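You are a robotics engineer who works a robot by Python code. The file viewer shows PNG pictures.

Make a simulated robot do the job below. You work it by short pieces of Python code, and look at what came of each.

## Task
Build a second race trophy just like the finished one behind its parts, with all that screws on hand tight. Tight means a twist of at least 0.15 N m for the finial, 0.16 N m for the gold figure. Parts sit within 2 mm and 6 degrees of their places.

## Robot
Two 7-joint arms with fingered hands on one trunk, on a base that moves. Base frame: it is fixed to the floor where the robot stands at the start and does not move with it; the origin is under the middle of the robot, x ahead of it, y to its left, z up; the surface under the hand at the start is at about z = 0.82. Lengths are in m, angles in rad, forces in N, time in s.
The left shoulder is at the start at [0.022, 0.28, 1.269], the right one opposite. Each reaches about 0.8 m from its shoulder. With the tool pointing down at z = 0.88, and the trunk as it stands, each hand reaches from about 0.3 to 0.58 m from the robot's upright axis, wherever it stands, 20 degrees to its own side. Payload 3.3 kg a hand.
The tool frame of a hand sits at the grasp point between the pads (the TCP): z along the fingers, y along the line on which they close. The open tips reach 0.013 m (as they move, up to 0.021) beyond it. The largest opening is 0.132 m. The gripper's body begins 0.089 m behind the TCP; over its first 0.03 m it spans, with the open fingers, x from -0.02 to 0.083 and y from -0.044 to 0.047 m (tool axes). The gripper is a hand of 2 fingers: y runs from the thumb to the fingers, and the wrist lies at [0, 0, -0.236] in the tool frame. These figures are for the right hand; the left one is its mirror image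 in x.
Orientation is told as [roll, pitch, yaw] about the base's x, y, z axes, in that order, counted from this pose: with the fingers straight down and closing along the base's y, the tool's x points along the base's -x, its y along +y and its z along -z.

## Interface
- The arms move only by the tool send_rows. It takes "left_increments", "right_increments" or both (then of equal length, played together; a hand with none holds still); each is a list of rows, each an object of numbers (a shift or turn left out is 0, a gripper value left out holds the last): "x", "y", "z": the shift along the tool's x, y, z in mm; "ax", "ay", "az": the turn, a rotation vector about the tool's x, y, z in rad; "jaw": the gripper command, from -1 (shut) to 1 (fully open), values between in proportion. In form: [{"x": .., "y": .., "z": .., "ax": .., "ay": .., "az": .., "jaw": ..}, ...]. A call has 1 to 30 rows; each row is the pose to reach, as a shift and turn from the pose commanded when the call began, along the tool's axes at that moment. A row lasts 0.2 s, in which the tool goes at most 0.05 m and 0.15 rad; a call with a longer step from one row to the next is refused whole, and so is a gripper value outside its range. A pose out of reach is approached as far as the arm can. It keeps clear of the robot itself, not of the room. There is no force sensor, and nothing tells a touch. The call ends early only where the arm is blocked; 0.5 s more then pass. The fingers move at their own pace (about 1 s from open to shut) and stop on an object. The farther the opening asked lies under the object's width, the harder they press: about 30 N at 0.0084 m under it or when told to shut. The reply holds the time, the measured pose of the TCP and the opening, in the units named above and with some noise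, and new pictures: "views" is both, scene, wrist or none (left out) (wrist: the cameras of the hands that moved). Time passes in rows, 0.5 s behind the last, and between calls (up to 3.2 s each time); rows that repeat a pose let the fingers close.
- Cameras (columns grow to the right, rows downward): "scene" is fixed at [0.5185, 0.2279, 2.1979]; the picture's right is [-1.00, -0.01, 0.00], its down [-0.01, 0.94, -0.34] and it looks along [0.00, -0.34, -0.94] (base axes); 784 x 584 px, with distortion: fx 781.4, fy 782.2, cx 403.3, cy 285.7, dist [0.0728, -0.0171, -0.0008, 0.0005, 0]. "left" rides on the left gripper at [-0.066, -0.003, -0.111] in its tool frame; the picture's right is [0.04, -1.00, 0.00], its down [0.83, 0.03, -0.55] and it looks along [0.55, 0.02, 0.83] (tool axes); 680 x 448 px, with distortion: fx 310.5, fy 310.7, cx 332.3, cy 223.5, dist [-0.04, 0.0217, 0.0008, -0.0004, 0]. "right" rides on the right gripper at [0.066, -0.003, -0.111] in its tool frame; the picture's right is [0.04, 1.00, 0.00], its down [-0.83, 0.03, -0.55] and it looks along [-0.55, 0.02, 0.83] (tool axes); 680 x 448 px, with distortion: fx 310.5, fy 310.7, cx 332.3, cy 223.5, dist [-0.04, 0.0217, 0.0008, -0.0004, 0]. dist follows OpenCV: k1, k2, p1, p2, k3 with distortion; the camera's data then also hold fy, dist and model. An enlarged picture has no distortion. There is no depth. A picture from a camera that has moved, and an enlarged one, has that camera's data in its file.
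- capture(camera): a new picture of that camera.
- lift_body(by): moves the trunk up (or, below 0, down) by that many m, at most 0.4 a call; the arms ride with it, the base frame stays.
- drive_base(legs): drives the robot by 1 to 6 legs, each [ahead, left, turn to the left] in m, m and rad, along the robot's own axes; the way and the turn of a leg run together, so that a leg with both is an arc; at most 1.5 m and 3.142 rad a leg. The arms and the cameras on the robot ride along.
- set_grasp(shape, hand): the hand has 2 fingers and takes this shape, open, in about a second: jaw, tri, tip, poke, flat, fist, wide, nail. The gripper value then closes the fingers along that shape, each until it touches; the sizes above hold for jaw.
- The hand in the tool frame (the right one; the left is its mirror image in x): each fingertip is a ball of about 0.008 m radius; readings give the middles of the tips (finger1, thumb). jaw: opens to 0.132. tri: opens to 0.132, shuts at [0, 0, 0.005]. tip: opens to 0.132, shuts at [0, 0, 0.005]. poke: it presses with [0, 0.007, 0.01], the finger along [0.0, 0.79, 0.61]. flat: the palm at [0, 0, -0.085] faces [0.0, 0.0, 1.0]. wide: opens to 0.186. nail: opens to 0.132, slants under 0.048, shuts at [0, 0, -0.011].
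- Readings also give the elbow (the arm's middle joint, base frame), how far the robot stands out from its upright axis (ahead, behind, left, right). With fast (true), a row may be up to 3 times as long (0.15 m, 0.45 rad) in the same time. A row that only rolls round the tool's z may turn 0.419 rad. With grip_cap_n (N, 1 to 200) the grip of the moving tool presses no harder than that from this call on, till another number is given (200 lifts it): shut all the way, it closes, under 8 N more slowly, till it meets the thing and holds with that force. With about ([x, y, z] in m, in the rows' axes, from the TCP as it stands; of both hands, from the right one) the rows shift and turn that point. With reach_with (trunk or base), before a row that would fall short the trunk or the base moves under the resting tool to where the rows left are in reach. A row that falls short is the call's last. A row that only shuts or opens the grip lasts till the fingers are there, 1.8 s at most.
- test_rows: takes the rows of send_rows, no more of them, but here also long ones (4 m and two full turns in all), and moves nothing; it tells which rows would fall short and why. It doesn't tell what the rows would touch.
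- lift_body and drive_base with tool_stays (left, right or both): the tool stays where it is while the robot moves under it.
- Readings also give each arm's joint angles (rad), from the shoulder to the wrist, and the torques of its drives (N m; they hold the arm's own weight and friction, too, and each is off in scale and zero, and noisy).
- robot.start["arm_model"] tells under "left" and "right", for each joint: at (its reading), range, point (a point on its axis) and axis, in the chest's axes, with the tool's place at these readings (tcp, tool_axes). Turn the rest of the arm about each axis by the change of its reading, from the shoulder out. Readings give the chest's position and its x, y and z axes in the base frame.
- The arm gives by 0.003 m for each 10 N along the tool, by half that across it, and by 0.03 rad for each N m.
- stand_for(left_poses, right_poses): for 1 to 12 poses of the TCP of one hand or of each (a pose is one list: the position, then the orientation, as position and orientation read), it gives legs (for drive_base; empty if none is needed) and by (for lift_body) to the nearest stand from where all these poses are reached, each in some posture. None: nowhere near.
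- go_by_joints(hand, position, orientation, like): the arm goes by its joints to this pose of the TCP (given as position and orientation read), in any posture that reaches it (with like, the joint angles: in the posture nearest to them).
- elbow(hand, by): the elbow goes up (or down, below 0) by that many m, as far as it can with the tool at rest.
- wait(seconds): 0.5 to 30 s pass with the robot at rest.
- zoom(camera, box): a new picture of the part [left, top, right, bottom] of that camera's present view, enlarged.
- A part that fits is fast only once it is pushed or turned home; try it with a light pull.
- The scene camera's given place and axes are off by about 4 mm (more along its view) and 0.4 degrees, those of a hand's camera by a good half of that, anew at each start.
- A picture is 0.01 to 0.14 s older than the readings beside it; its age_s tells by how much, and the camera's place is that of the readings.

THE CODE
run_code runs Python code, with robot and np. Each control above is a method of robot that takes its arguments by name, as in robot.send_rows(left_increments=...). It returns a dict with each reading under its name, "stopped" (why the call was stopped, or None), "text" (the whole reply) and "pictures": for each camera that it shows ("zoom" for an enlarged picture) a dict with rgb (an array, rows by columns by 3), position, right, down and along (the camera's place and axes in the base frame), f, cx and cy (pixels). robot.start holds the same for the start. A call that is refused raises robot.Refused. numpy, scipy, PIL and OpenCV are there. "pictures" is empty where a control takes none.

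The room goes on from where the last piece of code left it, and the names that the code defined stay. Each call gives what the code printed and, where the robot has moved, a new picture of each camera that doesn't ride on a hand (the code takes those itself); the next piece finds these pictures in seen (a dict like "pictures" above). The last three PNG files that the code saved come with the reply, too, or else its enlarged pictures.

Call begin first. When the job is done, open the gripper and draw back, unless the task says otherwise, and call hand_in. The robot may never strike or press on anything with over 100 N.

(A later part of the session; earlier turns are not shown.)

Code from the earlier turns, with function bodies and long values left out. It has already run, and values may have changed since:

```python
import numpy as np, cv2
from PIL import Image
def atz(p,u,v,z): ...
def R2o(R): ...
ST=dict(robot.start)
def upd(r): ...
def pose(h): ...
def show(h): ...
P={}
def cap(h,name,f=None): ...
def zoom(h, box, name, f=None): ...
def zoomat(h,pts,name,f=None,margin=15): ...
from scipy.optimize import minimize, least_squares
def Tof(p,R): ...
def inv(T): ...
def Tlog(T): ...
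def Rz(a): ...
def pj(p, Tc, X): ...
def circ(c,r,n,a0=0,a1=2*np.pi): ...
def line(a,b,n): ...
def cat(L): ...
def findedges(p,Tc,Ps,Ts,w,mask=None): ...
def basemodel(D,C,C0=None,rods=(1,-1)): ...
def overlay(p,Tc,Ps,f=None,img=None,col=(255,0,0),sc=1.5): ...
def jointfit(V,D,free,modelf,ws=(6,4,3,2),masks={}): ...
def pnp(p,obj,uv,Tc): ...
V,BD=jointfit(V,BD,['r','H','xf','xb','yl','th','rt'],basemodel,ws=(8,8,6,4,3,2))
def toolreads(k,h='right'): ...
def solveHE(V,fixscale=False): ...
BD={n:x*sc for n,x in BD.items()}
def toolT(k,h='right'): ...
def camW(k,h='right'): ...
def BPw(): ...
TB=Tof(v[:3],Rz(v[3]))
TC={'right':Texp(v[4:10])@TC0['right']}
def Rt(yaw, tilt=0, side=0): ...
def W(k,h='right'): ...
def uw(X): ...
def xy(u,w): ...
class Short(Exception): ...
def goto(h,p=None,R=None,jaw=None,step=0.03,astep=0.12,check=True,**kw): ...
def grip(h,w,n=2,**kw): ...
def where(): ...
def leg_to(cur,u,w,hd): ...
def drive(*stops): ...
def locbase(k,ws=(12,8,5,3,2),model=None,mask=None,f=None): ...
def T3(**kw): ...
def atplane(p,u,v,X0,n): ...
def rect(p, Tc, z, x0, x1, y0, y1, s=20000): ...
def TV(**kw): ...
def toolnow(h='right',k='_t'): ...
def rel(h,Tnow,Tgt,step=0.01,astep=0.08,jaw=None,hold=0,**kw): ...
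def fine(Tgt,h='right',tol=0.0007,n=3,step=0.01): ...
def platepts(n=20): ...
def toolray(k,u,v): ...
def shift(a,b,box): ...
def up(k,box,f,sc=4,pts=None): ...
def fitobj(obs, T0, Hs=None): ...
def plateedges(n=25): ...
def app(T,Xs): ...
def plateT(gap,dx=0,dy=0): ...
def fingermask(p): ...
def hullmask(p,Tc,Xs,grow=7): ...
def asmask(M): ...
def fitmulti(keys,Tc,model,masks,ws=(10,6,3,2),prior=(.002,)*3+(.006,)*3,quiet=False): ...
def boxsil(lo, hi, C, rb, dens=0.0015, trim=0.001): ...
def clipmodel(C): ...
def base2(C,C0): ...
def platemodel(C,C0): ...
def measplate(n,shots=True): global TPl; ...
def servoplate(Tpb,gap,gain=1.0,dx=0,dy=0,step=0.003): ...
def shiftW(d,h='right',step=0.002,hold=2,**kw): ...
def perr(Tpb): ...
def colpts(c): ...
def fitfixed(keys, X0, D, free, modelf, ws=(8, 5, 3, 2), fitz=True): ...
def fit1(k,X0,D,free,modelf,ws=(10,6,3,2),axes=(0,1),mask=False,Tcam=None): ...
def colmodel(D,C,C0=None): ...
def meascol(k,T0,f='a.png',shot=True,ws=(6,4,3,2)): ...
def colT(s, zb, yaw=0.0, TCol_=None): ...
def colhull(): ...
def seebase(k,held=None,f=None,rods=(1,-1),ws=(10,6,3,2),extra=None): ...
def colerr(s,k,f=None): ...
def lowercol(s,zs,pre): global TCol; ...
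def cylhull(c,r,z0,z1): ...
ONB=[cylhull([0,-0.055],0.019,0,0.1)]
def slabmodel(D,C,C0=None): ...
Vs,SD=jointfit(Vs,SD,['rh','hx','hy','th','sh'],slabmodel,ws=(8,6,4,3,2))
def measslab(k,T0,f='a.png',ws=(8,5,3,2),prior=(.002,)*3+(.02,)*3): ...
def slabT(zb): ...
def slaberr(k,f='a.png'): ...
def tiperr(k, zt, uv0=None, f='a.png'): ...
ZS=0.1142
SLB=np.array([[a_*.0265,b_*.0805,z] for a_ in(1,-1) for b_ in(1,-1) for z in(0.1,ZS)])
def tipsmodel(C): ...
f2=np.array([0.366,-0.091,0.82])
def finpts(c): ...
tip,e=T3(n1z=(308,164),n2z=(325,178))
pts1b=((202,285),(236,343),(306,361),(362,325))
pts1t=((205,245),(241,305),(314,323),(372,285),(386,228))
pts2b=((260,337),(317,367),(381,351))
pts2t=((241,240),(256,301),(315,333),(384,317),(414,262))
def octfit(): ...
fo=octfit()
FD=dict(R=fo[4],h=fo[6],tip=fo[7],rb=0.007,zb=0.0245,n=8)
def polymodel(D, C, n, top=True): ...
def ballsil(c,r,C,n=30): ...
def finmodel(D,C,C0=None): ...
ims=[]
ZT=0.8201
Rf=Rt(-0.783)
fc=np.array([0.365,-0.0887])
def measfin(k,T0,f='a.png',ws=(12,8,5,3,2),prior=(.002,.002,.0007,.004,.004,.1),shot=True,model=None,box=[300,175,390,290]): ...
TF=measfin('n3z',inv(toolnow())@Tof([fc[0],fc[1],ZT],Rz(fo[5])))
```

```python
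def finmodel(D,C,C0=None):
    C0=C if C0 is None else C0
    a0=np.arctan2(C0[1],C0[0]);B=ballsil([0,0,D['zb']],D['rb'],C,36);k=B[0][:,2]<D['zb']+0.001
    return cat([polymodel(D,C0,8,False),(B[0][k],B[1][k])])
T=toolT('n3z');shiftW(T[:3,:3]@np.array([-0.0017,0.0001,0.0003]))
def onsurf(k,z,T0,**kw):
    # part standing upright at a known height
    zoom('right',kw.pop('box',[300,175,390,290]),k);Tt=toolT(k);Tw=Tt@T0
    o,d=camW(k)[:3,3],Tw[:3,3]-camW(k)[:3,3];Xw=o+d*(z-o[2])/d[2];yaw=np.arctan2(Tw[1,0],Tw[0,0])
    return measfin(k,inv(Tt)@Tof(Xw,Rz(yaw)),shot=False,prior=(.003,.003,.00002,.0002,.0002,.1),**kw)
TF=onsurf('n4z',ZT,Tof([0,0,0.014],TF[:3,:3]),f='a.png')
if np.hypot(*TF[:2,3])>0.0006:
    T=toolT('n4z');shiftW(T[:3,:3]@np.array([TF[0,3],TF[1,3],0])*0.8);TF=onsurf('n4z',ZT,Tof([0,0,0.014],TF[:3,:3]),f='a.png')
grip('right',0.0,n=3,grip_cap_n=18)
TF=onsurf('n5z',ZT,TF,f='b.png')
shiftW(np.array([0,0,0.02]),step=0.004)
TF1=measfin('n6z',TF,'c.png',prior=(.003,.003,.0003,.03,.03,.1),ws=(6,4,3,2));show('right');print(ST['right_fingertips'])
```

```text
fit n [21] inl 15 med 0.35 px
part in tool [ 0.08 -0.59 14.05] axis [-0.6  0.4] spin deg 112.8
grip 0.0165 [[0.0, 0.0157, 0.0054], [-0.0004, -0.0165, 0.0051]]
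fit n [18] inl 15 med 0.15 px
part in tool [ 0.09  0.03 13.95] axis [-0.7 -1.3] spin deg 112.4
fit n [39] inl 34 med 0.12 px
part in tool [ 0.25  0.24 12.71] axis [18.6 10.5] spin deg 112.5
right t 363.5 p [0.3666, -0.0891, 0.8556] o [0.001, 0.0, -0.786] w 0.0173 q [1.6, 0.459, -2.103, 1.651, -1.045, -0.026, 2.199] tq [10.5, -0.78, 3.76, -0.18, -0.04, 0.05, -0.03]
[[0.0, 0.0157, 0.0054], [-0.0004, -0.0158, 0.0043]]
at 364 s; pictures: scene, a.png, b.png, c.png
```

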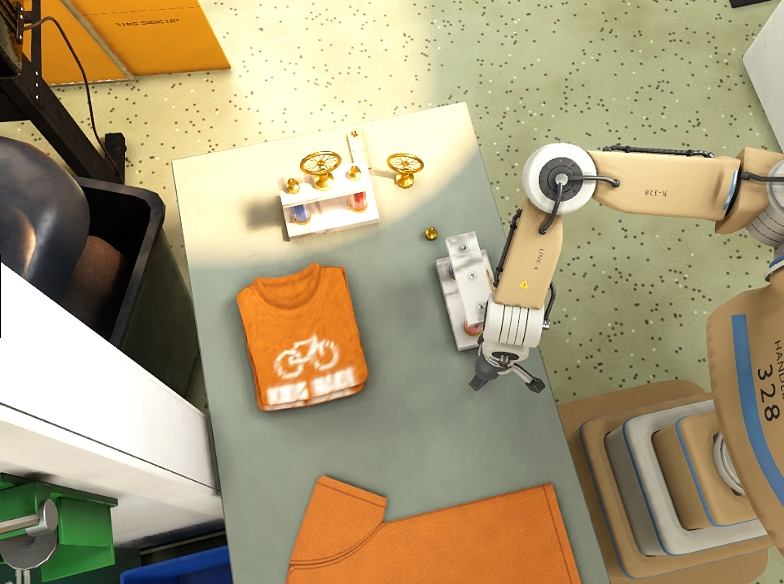

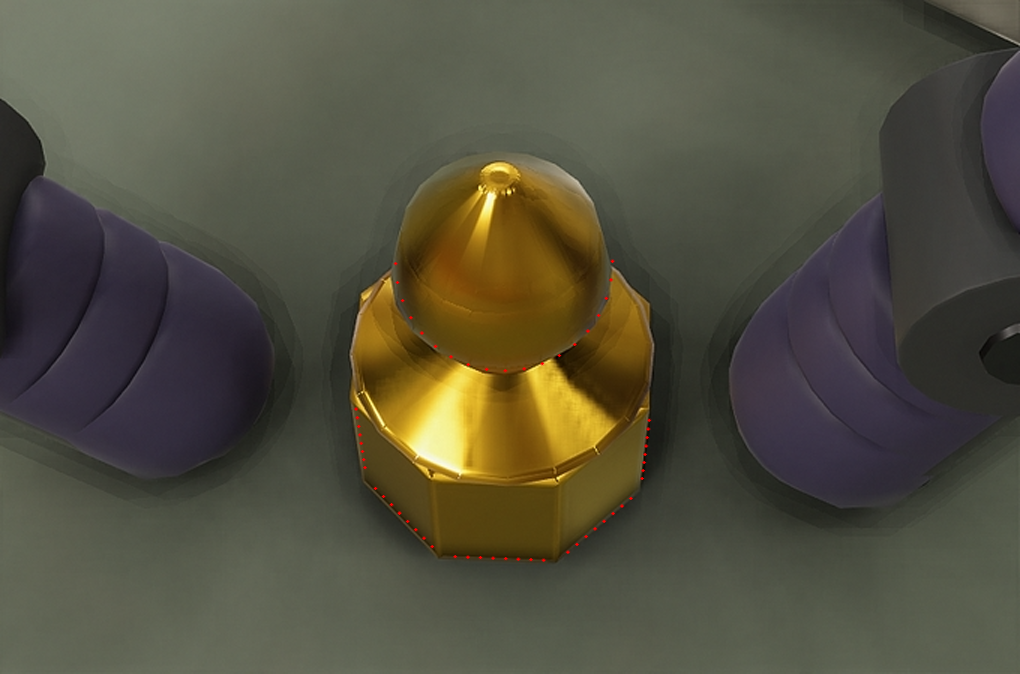

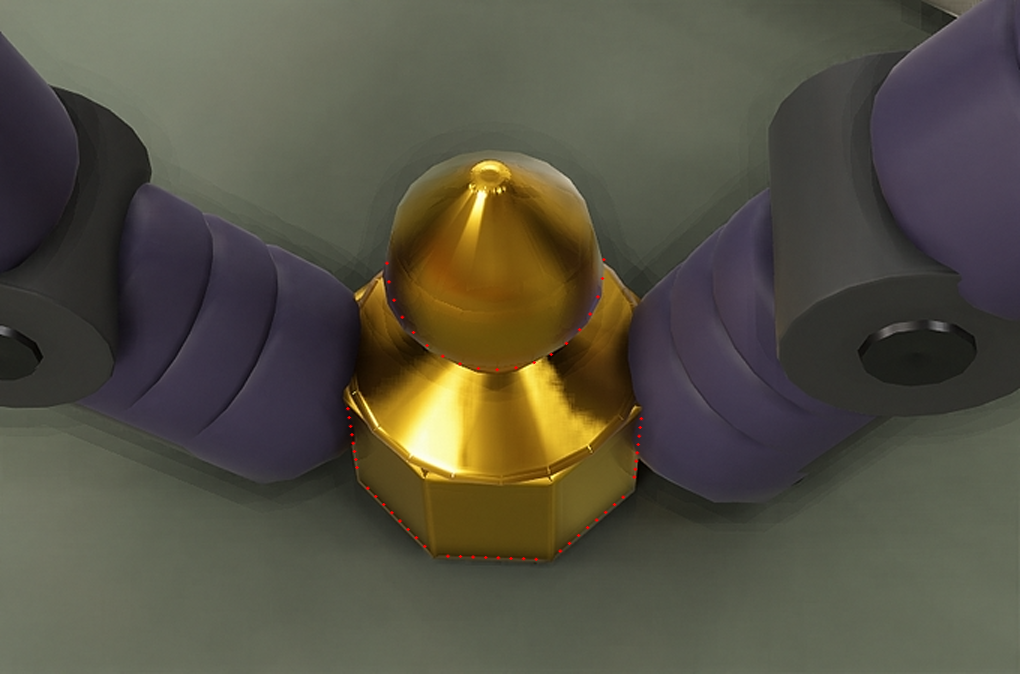

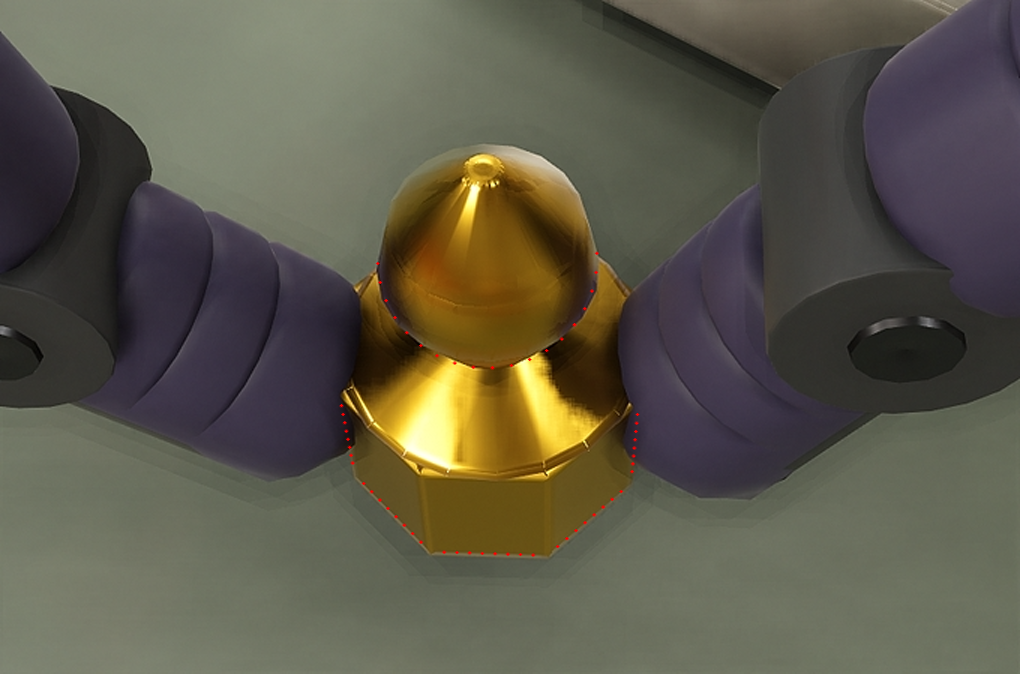

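```python
TF=Tof([0.0002,0.00025,0.0134],TF[:3,:3])
shiftW(np.array([0,0,0.16]),step=0.015,hold=0)
drive((-0.047,-0.06,0.233))
def spin(ang,dz=0,h='right',step=0.3,about=None,**kw):
    # clockwise from above by ang (about the tool's z), sinking by dz
    n=max(1,int(np.ceil(abs(ang)/step)));rows=[dict(az=float(ang*i/n),z=float(dz*1000*i/n)) for i in range(1,n+1)]
    if about is not None: kw['about']=[float(x) for x in about]
    return upd(robot.send_rows(**{h+'_increments':rows},**kw))
def rodW(s,z): return app(TB,[0,s*.055,z])[0]
goto('right',rodW(1,BD['H']+0.05),Rt(0.23));show('right')
q7=ST['right_joint angles'][6];spin(-2.75-q7);show('right');print(ST["right joints allow a turn about the tool's z of"] if "right joints allow a turn about the tool's z of" in ST['text'] else '')
yawnow=R2o(pose('right')[1])[2]
fine(Tof(rodW(1,BD['H']+0.0134+0.008),Rt(yawnow)),n=2)
cap('right','n7','a.png');TF1=measfin('n7z',TF1,'b.png',prior=(.003,.003,.0003,.03,.03,.1),ws=(6,4,3,2));show('right')
```

```text
robot -0.0308 -0.0704 0.232 uw [-0.046  -0.0615] chest [-0.0293, -0.0637, 1.2702] out [0.439, 0.298, 0.56, 0.466]
right t 369.9 p [0.3939, -0.1765, 1.0187] o [0.006, 0.001, 0.23] w 0.0173 q [2.065, 0.394, -2.086, 1.817, -1.15, 0.356, 1.386] tq [9.86, 0.3, 3.74, -2.14, 0.01, -0.03, -0.02]
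right t 373.2 p [0.3925, -0.1759, 1.0171] o [-0.002, 0.0, -1.916] w 0.0173 q [2.15, 0.337, -2.241, 1.838, -0.988, 0.398, -2.697] tq [9.98, -0.34, 3.08, -2.56, 0.0, 0.11, -0.04]
[5.76, -0.349]
fine err mm [-0.67 -0.85  0.93] [-1.1  0.5  0.6]
fit n [34] inl 29 med 0.15 px
part in tool [ 0.3   0.16 12.7 ] axis [ 9.8 12.2] spin deg 112.8
right t 374.8 p [0.3921, -0.1738, 0.9913] o [0.002, 0.0, -1.918] w 0.0173 q [2.084, 0.323, -2.257, 1.826, -0.962, 0.333, -2.693] tq [9.93, -0.42, 3.35, -2.41, 0.01, 0.13, -0.03]
at 375 s; pictures: scene, a.png, b.png
```

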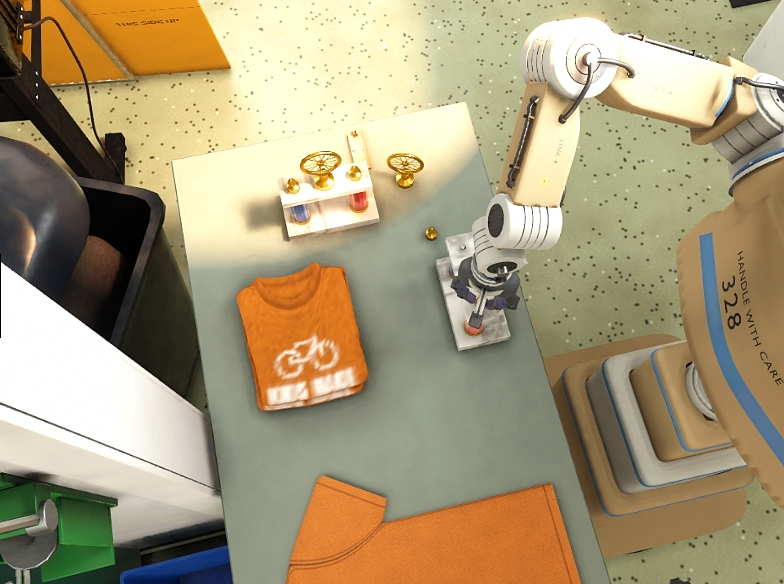

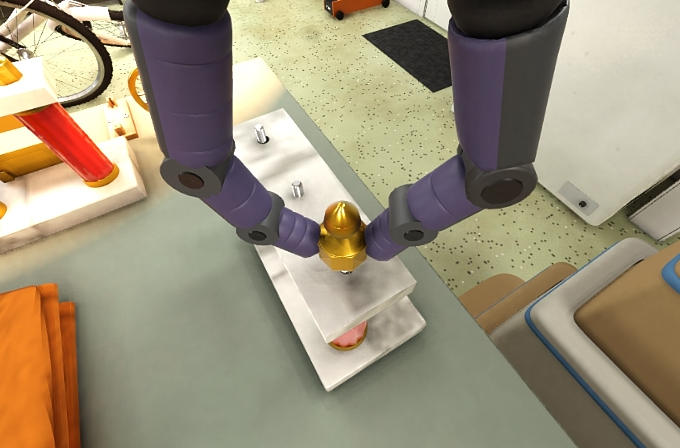

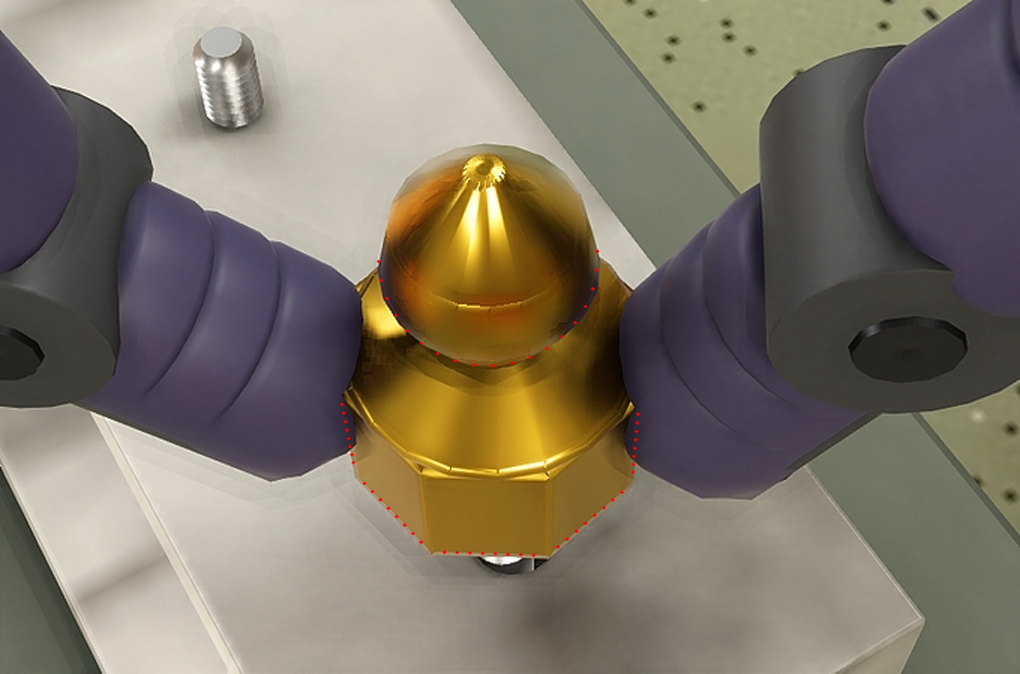

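```python
TSB=Tof([-0.0007,0.00027,ZS],Rz(0.0019))
def topmodel(p,Tv0,stud=True,tips=(1,-1)):
    m=np.zeros(p['rgb'].shape[:2],bool)
    for H_ in ONB: m|=hullmask(p,Tv0,H_,13)
    def mod(C,C0):
        Ps,Ts=basemodel(BD,C,rods=());k=asmask(m)(pj(p,Tv0,Ps))
        S,St=slabmodel(SD,app(inv(TSB),C)[0]);i0=48 if stud else 60
        L=[(Ps[k],Ts[k]),(app(TSB,S[i0:]),St[i0:]@TSB[:3,:3].T)]+[circ([0,s*.055,BD['H']],BD['rt'],14) for s in tips]
        return cat(L)
    return mod
ONTOP=[]
def seetop(k,held=None,f=None,stud=True,tips=(1,-1),ws=(10,6,3,2),verbose=True):
    p=zoomat('right',BPw()+list(app(TB,SLB)),k,margin=6);Tv0=inv(TB)@camW(k);m=fingermask(p).copy()
    if held is not None: m|=hullmask(p,TC['right'],held,9)
    for H_ in ONTOP: m|=hullmask(p,Tv0,H_,9)
    mod=topmodel(p,Tv0,stud,tips)
    Tv=fitmulti([k],Tv0,mod,{k:m},ws=ws,prior=(.002,)*3+(.004,)*3,quiet=not verbose)
    V[k]=Tv
    if verbose: print('   base shift',(Tlog(inv(TB)@camW(k)@inv(Tv))*1000).round(1))
    if f: overlay(p,Tv,mod(Tv[:3,3],0)[0],f)
    return Tv@inv(TC['right'])
FH=np.vstack([cylhull([0,0],0.012,0,0.013),cylhull([0,0],0.0075,0.02,0.033)])
def finerr(s,k,f=None,tips=None):
    Tt=seetop(k,app(TF,FH),f,tips=(-s,) if tips is None else tips);Tf=Tt@TF;e=Tf[:3,3]-[0,s*.055,ZS]
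    print('finial foot over slab',(e*1000).round(2),'tilt',(Tf[:2,2]*1000).round(1));return e
for i in range(4):
    e=finerr(1,'n8z','a.png')
    if np.hypot(*e[:2])<0.0004 and e[2]<0.0145: break
    shiftW(TB[:3,:3]@(np.array([0,0,max(0.013,e[2]-0.004)])-e)*0.8)
zoom('scene',[445,270,515,340],'sz','b.png')
```

```text
fit n [158] inl 154 med 0.10 px
   base shift [-1.1 -0.8  0.8 -0.2 -0.4 -0.4]
finial foot over slab [ 0.66  0.09 19.66] tilt [-2.3  0.1]
fit n [154] inl 148 med 0.09 px
   base shift [ 0.2 -0.8  0.4 -0.9 -1.  -0.2]
finial foot over slab [ 0.4  -0.81 15.66] tilt [-1.8  0.2]
fit n [150] inl 148 med 0.09 px
   base shift [ 1.1  0.6 -0.1 -0.6 -1.3 -0.6]
finial foot over slab [-0.26  0.51 14.17] tilt [-2.   0.3]
fit n [150] inl 147 med 0.09 px
   base shift [-0.3  0.2  0.6 -0.4 -1.  -0.3]
finial foot over slab [-0.23  0.52 12.83] tilt [-1.9  0.5]
at 378 s; pictures: scene, a.png, b.png
```

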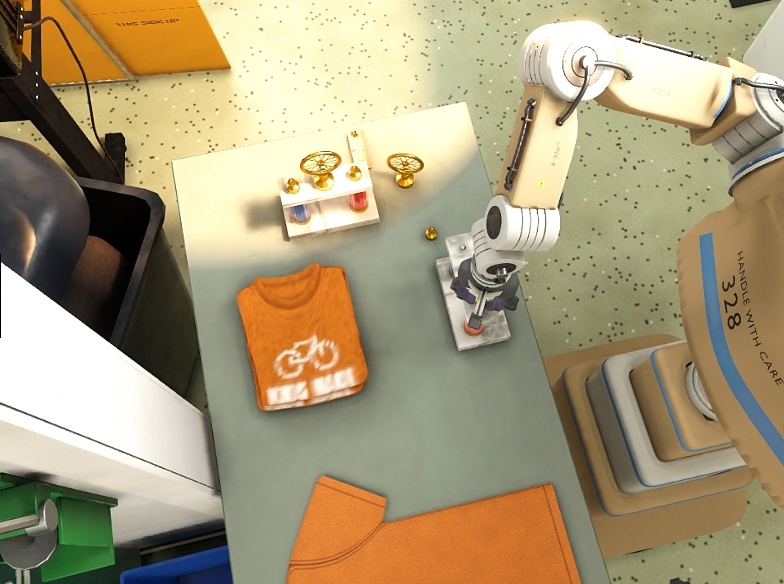

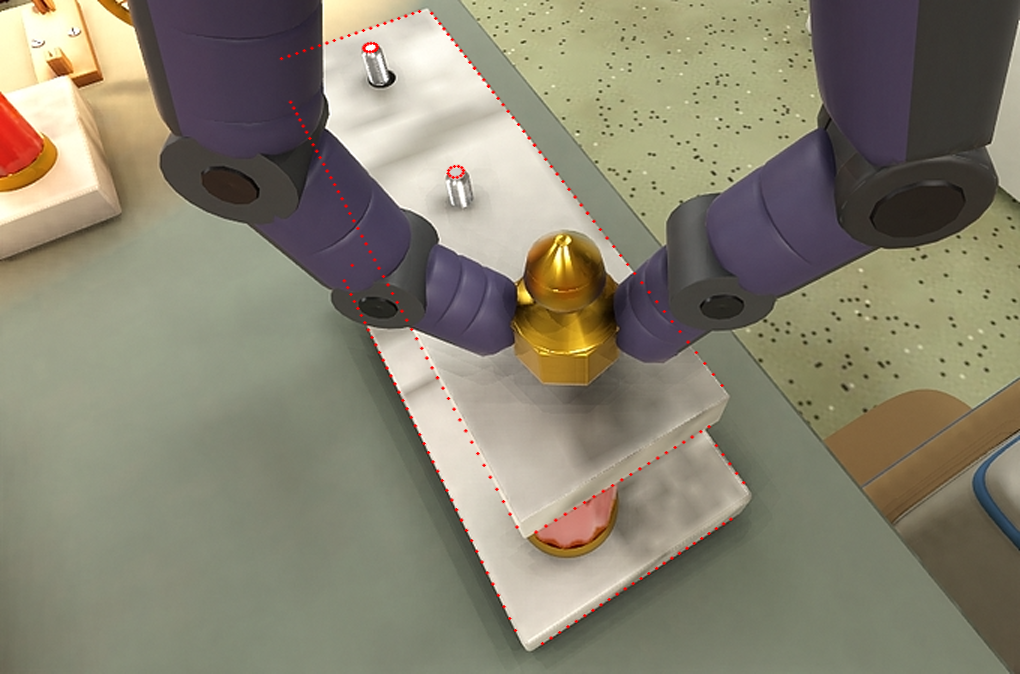

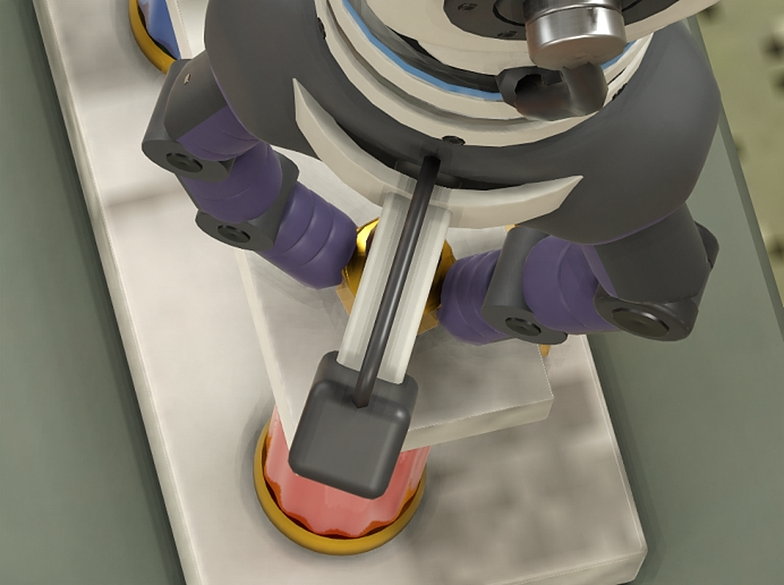

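```python
e=finerr(1,'n8z');cz=e[2]
for i in range(8):
    d=np.array([-e[0]*0.5,-e[1]*0.5,-0.001]);shiftW(TB[:3,:3]@d,step=0.001,hold=2);cz-=0.001
    Tt=seetop('n9z',app(TF,FH),tips=(-1,),verbose=False);e=(Tt@TF)[:3,3]-[0,.055,ZS]
    print('cmd %.1f'%(cz*1000),'is',(e*1000).round(2),ST['right_joint torques'])
    if e[2]-cz>0.0015: break
TF1=measfin('n10z',TF1,'b.png',prior=(.003,.003,.0003,.03,.03,.1),ws=(6,4,3,2))
```

```text
fit n [153] inl 151 med 0.10 px
   base shift [ 0.5  0.1  0.  -0.5 -1.3 -0.8]
finial foot over slab [ 0.5  -0.71 12.64] tilt [-1.9  0.1]
cmd 11.6 is [ 0.52 -0.6  11.38] [10.09, 0.33, 3.34, -1.86, 0.06, 0.01, -0.04]
cmd 10.6 is [0.31 0.16 9.9 ] [9.62, 0.84, 3.31, -2.26, 0.07, 0.1, -0.04]
cmd 9.6 is [0.35 0.01 9.84] [10.07, -0.09, 3.42, -2.0, 0.04, 0.0, -0.05]
cmd 8.6 is [-0.45  0.14  8.64] [9.96, 0.54, 3.42, -1.7, 0.09, 0.18, -0.01]
cmd 7.6 is [-0.44  0.12  7.47] [9.89, -0.13, 3.53, -1.96, 0.08, 0.1, -0.04]
cmd 6.6 is [-0.42  0.12  7.46] [9.76, -0.06, 3.23, -2.15, 0.11, -0.05, -0.05]
cmd 5.6 is [0.18 0.08 6.05] [9.98, 0.26, 3.29, -2.04, 0.04, 0.01, -0.04]
cmd 4.6 is [0.24 0.01 4.33] [10.37, 0.22, 3.48, -2.06, 0.08, -0.06, -0.03]
fit n [35] inl 31 med 0.11 px
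part in tool [ 0.7   0.16 12.67] axis [-2.5  1.1] spin deg 112.5
at 386 s; pictures: scene, b.png
```

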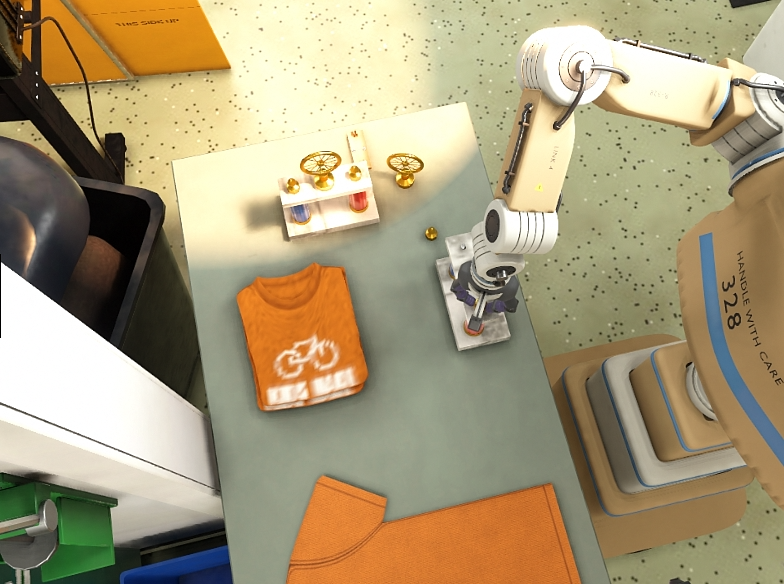

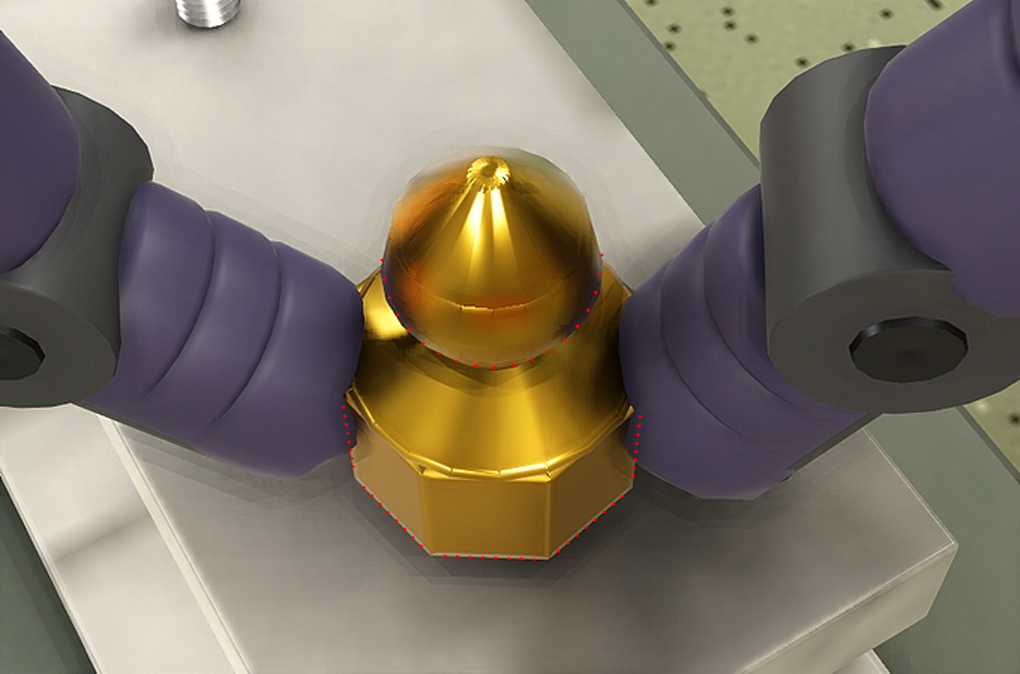

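```python
for i in range(5):
    d=np.array([-e[0]*0.3,-e[1]*0.3,-0.0008]);shiftW(TB[:3,:3]@d,step=0.001,hold=2);cz-=0.0008
    Tt=seetop('n9z',app(TF,FH),tips=(-1,),verbose=False);e=(Tt@TF)[:3,3]-[0,.055,ZS]
    print('cmd %.1f'%(cz*1000),'is',(e*1000).round(2),ST['right_joint torques'])
    TF1=measfin('n10z',TF1,'b.png',prior=(.003,.003,.0003,.03,.03,.1),ws=(6,4,3,2))
    if e[2]-cz>0.0011: break
```

```text
cmd 3.8 is [0.24 0.02 4.16] [9.96, 0.15, 3.43, -2.12, 0.05, -0.03, -0.04]
fit n [32] inl 28 med 0.10 px
part in tool [ 0.64  0.16 12.58] axis [-0.6  2.9] spin deg 112.5
cmd 3.0 is [0.25 0.03 3.81] [9.3, -0.57, 3.13, -1.83, 0.09, 0.0, -0.04]
fit n [31] inl 28 med 0.07 px
part in tool [ 0.94  0.13 11.5 ] axis [6.7 6. ] spin deg 112.5
cmd 2.2 is [0.26 0.04 3.7 ] [9.2, -0.44, 2.97, -1.89, 0.15, -0.08, -0.06]
fit n [31] inl 30 med 0.07 px
part in tool [ 0.87  0.12 11.55] axis [3.9 7.9] spin deg 112.6
at 388 s; pictures: scene, b.png
```

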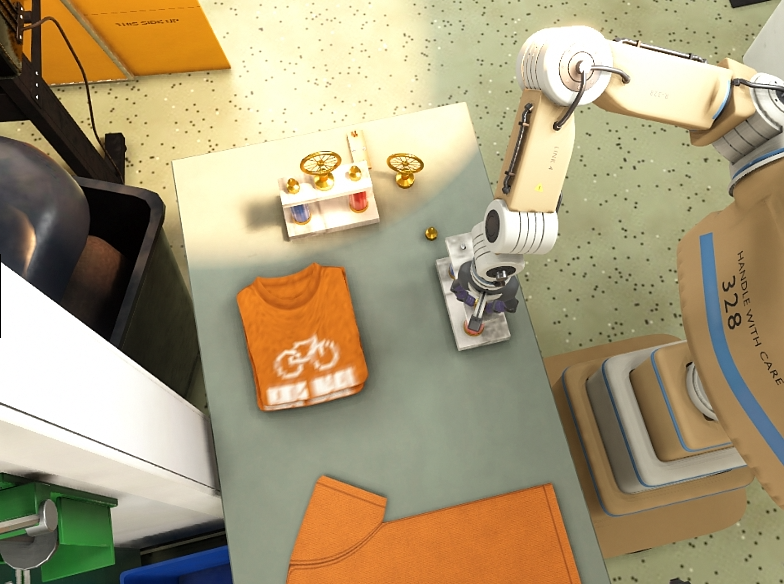

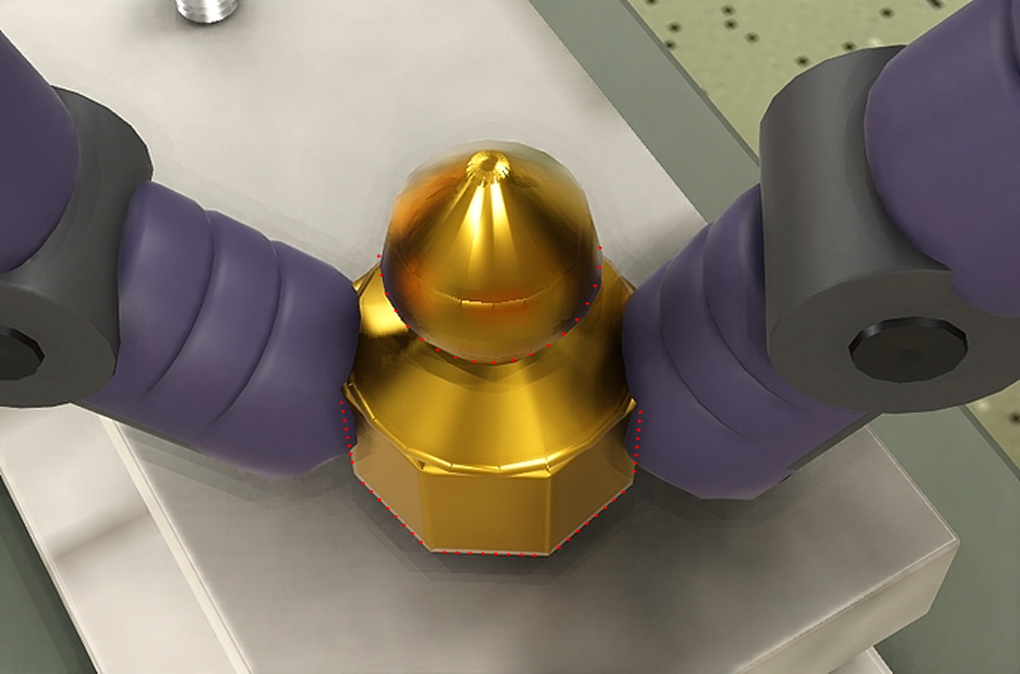

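```python
def tq7(n=3):
    v=[ST['right_joint torques'][6]]
    for i in range(n-1): v.append(upd(robot.wait(seconds=0.5))['right_joint torques'][6])
    return float(np.mean(v))
LOG=[]
def finstate(s,tag='',tips=None):
    Tt=seetop('n9z',app(TF,FH),tips=(-s,) if tips is None else tips,verbose=False);e=Tt[:3,3]-[0,s*.055,ZS]
    sh=Tlog(inv(TB)@camW('n9z')@inv(V['n9z']))*1000
    print(tag,'tcp',(e*1000).round(2),'q7',ST['right_joint angles'][6],'tq',ST['right_joint torques'],'base',sh[[0,1,5]].round(1),'w',ST['right_gripper_width']);return e
for i in range(7):
    spin(0.8,0.00016,step=0.2);e=finstate(1)
    if abs(ST['right_joint torques'][6])>0.2: break
TF1=measfin('n10z',TF1,'b.png',prior=(.003,.003,.0003,.03,.03,.1),ws=(6,4,3,2))
```

```text
tcp [ 0.18  0.07 16.82] q7 -1.943 tq [9.03, -0.48, 3.32, -1.87, 0.05, -0.15, -0.03] base [ 0.1 -1.1  0.7] w 0.0174
 tcp [ 0.27  0.37 16.83] q7 -1.162 tq [8.96, 0.09, 3.42, -1.5, 0.2, -0.16, -0.01] base [ 0.3 -0.8  3. ] w 0.0175
 tcp [-0.65  0.7  15.1 ] q7 -0.396 tq [9.25, -0.23, 3.63, -1.33, 0.09, -0.3, 0.0] base [-1.1 -2.4  5.5] w 0.0175
 tcp [-1.54  1.03 19.3 ] q7 0.414 tq [9.12, 0.22, 3.54, -1.06, 0.18, 0.01, 0.01] base [-1.3  0.8  5.6] w 0.0175
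 tcp [-0.05  0.25 16.03] q7 1.215 tq [8.02, -0.65, 3.47, -0.55, 0.15, 0.79, -0.03] base [ 0.   0.4 -1.3] w 0.0174
 tcp [ 0.22 -0.1  16.05] q7 2.007 tq [9.07, -1.28, 3.31, -1.51, 0.08, 0.1, 0.01] base [-0.4  0.6 -0.3] w 0.0174
 tcp [ 0.09  0.04 15.53] q7 2.805 tq [8.46, -0.16, 3.2, -0.16, 0.16, 0.48, 0.01] base [0.4 0.7 1.2] w 0.0175
fit n [31] inl 29 med 0.08 px
part in tool [ 0.52  0.11 11.35] axis [-0.1  7.8] spin deg 111.6
at 396 s; pictures: scene, b.png
```

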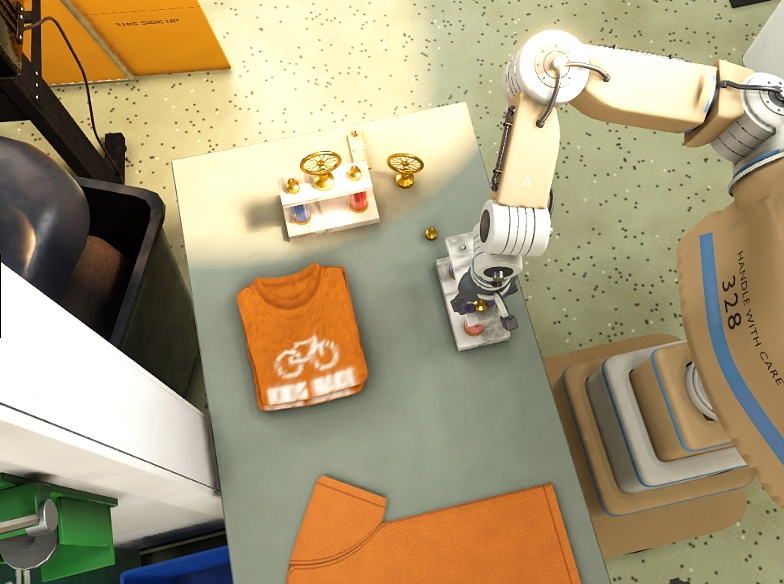

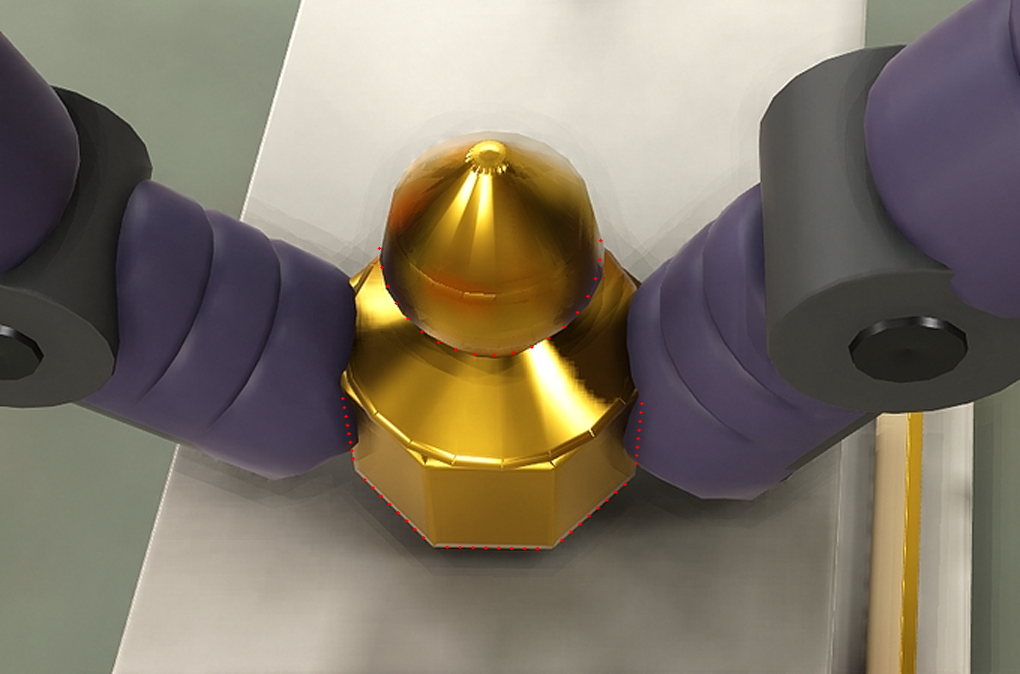

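```python
def seefin(s,k,yaw0,z0,f='b.png',tips=None,fit=None):
    # free finial on its rod: height over the slab and turn, in the base's frame
    Tt=seetop(k+'w',app(inv(inv(TB)@toolnow()),FH+[0,s*.055,ZS+z0]),f='a.png',tips=(-s,) if tips is None else tips,verbose=False);Tv=V[k+'w']
    p=zoomat('right',app(TB,FH+[0,s*.055,ZS+z0]),k,margin=12);m=fingermask(p);x=np.array([z0,yaw0])
    Tf=lambda x:Tof([0,s*.055,ZS+x[0]],Rz(x[1]))
    for w in(14,10,6,3,2):
        Tc=inv(Tf(x))@Tv;Ps,Ts=finmodel(FD,Tc[:3,3]);E,n,ok=findedges(p,Tc,Ps,Ts,w)
        x=least_squares(lambda y:((pj(p,inv(Tf(y))@Tv,Ps)-E)*n).sum(1)[ok],x,loss='cauchy',f_scale=max(.5,w/3),x_scale=[1e-3,.05]).x
    Tc=inv(Tf(x))@Tv;overlay(p,Tc,finmodel(FD,Tc[:3,3])[0],f)
    Tn=inv(Tt)@Tf(x);print('gap %.2f mm'%(x[0]*1000),'turn %.1f'%np.degrees(x[1]),'in tool',(Tn[:3,3]*1000).round(2),'spin %.1f'%(np.degrees(np.arctan2(Tn[1,0],Tn[0,0]))%45));return x,Tt,Tn
def partyaw(Tn): Tf=inv(TB)@toolnow()@Tn;return np.arctan2(Tf[1,0],Tf[0,0])
fy=partyaw(TF1)
grip('right',0.033,n=2)
x,Tt,Tn=seefin(1,'n11',fy,0.0033,'c.png')
shiftW(np.array([0,0,0.002]))
spin(-7*np.pi/4,step=0.4)
x,Tt,Tn=seefin(1,'n12',x[1],x[0]);show('right')
```

```text
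grip 0.0352 [[0.0001, 0.0251, 0.005], [0.0002, -0.0258, 0.0046]]
gap 3.07 mm turn -15.7 in tool [-0.24  0.56 11.3 ] spin 22.0
gap 2.92 mm turn -16.5 in tool [ 0.79  0.25 12.91] spin 22.8
right t 401.3 p [0.392, -0.1734, 0.972] o [0.008, -0.001, -2.015] w 0.034 q [2.056, 0.309, -2.29, 1.827, -0.923, 0.293, -2.581] tq [10.22, 0.58, 3.24, -1.81, 0.04, -0.08, -0.05]
at 401 s; pictures: scene, c.png, a.png, b.png
```

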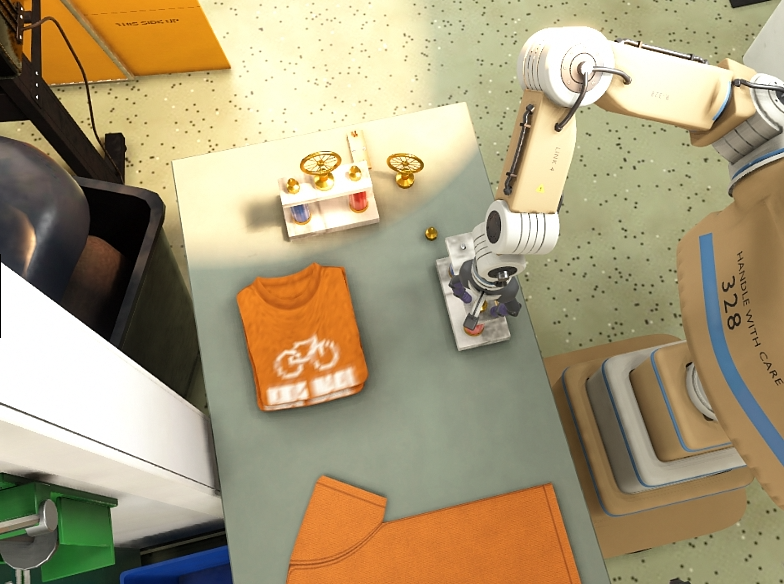

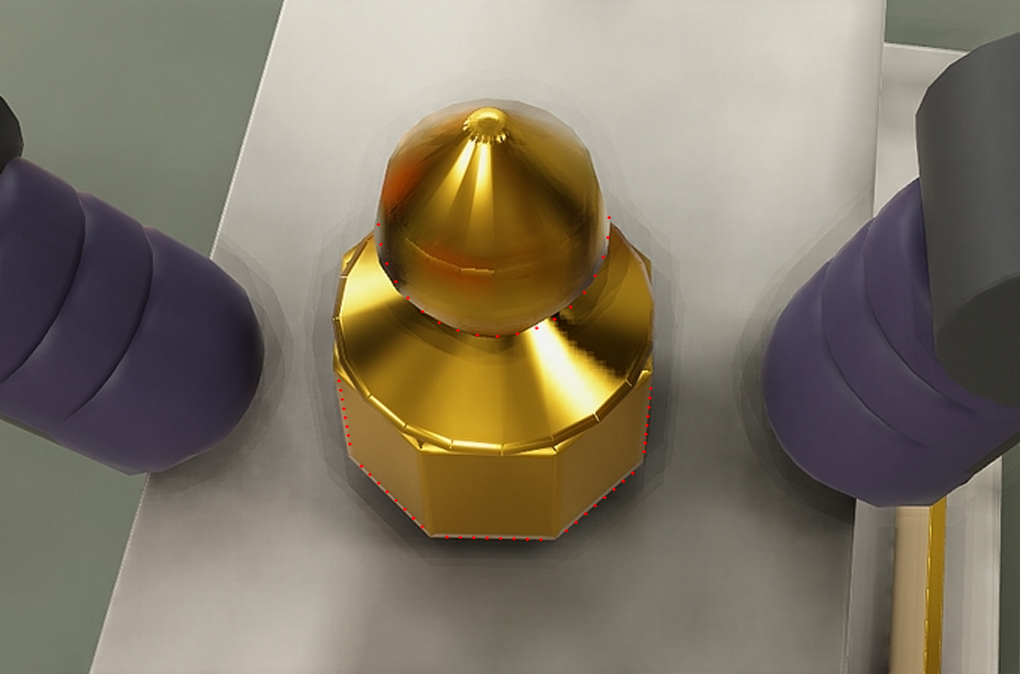

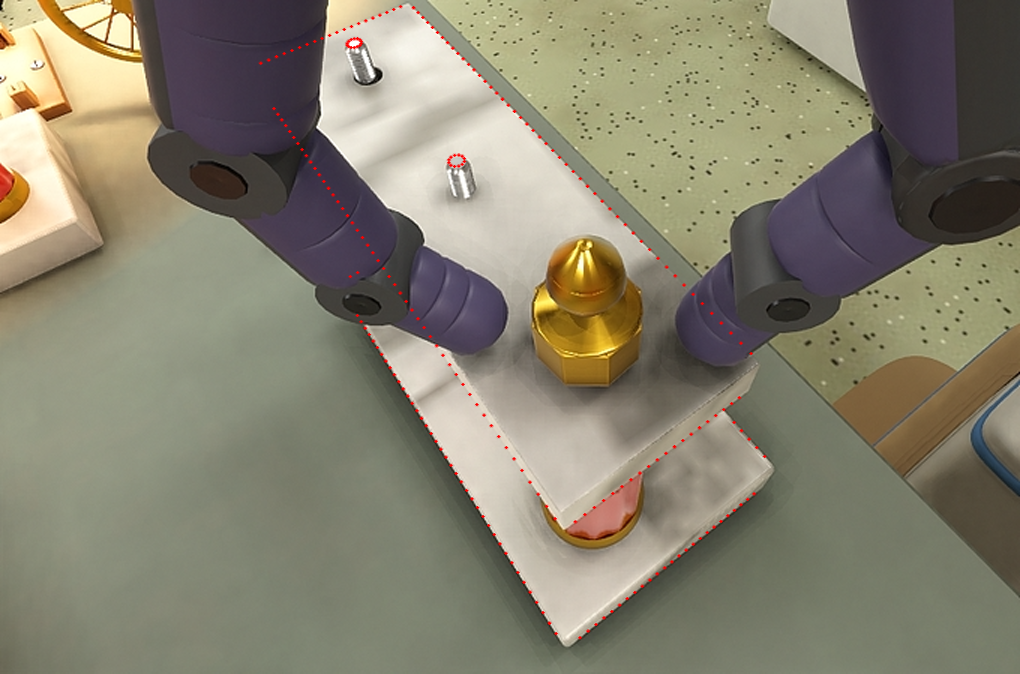

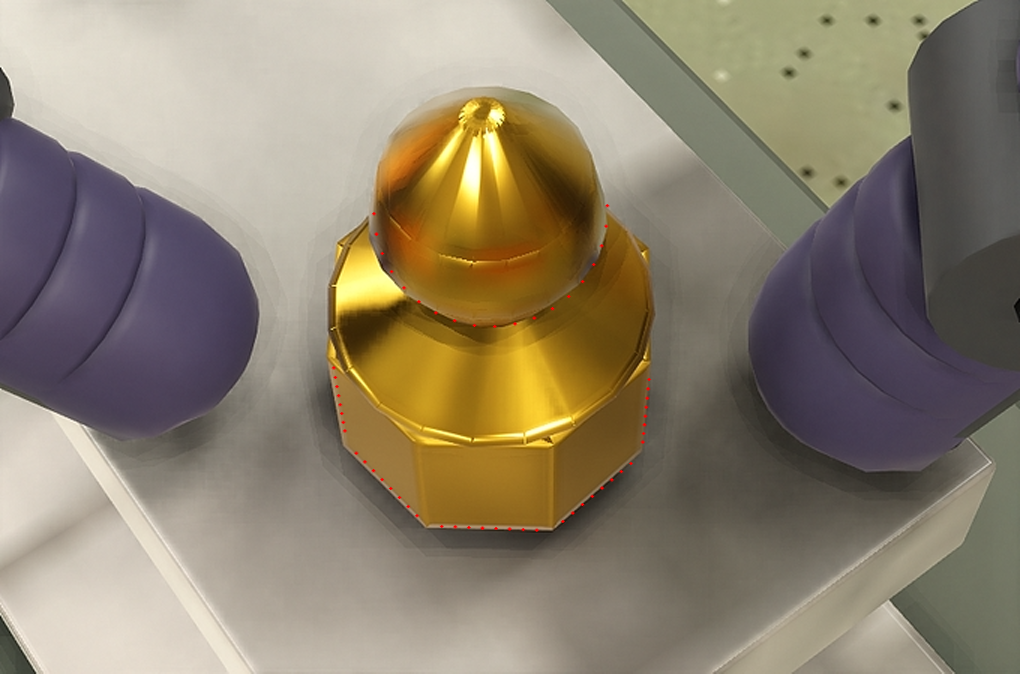

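```python
def centre(s,x,Tt,Tn,zf=0.0135):
    for i in range(3):
        d=Tn[:3,3]-[0,0,zf]
        if np.hypot(*d[:2])<0.0005 and abs(d[2])<0.0006: break
        shiftW(TB[:3,:3]@Tt[:3,:3]@d*0.8);x,Tt,Tn=seefin(s,'n12',x[1],x[0])
    return x,Tt,Tn
def stroke(total,step=0.4,pitch=0.0013,thr=0.09):
    done=0;log=[]
    while done<total-1e-6:
        a_=min(step,total-done)
        if ST['right_joint angles'][6]+a_>2.93: break
        spin(a_,pitch*a_/(2*np.pi),step=0.2);done+=a_;t_=ST['right_joint torques'][6];log.append(t_)
        if abs(t_)>thr:
            t_=tq7(3);log.append(round(t_,3))
            if abs(t_)>thr: break
    print('turned %.2f'%done,'tq7',log,'w',ST['right_gripper_width']);return done
x,Tt,Tn=centre(1,x,Tt,Tn)
grip('right',0.0,n=3,grip_cap_n=12)
dn=stroke(7*np.pi/4);finstate(1)
grip('right',0.033,n=2)
x,Tt,Tn=seefin(1,'n11',x[1]-dn,x[0]-0.0012,'c.png')
```

```text
gap 2.95 mm turn -16.5 in tool [ 0.82  0.17 13.76] spin 22.5
gap 3.00 mm turn -16.1 in tool [-0.56 -0.23 13.53] spin 22.1
gap 2.97 mm turn -15.3 in tool [-0.53 -0.21 14.43] spin 21.3
grip 0.0175 [[-0.0006, 0.0163, 0.0048], [-0.0002, -0.0161, 0.0042]]
turned 5.50 tq7 [0.0, -0.07, -0.01, 0.01, -0.02, -0.01, 0.0, -0.01, 0.01, -0.03, 0.0, -0.03, -0.02, -0.03] w 0.0159
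 tcp [ 0.35  0.35 15.9 ] q7 2.805 tq [9.72, 0.41, 3.91, -1.71, 0.06, -0.09, -0.03] base [-0.   0.4  1.3] w 0.0159
grip 0.0354 [[0.0002, 0.0253, 0.0048], [0.0001, -0.0256, 0.0038]]
gap 2.30 mm turn -332.4 in tool [-0.45 -0.3  13.13] spin 23.6
at 417 s; pictures: scene, b.png, a.png, c.png
```

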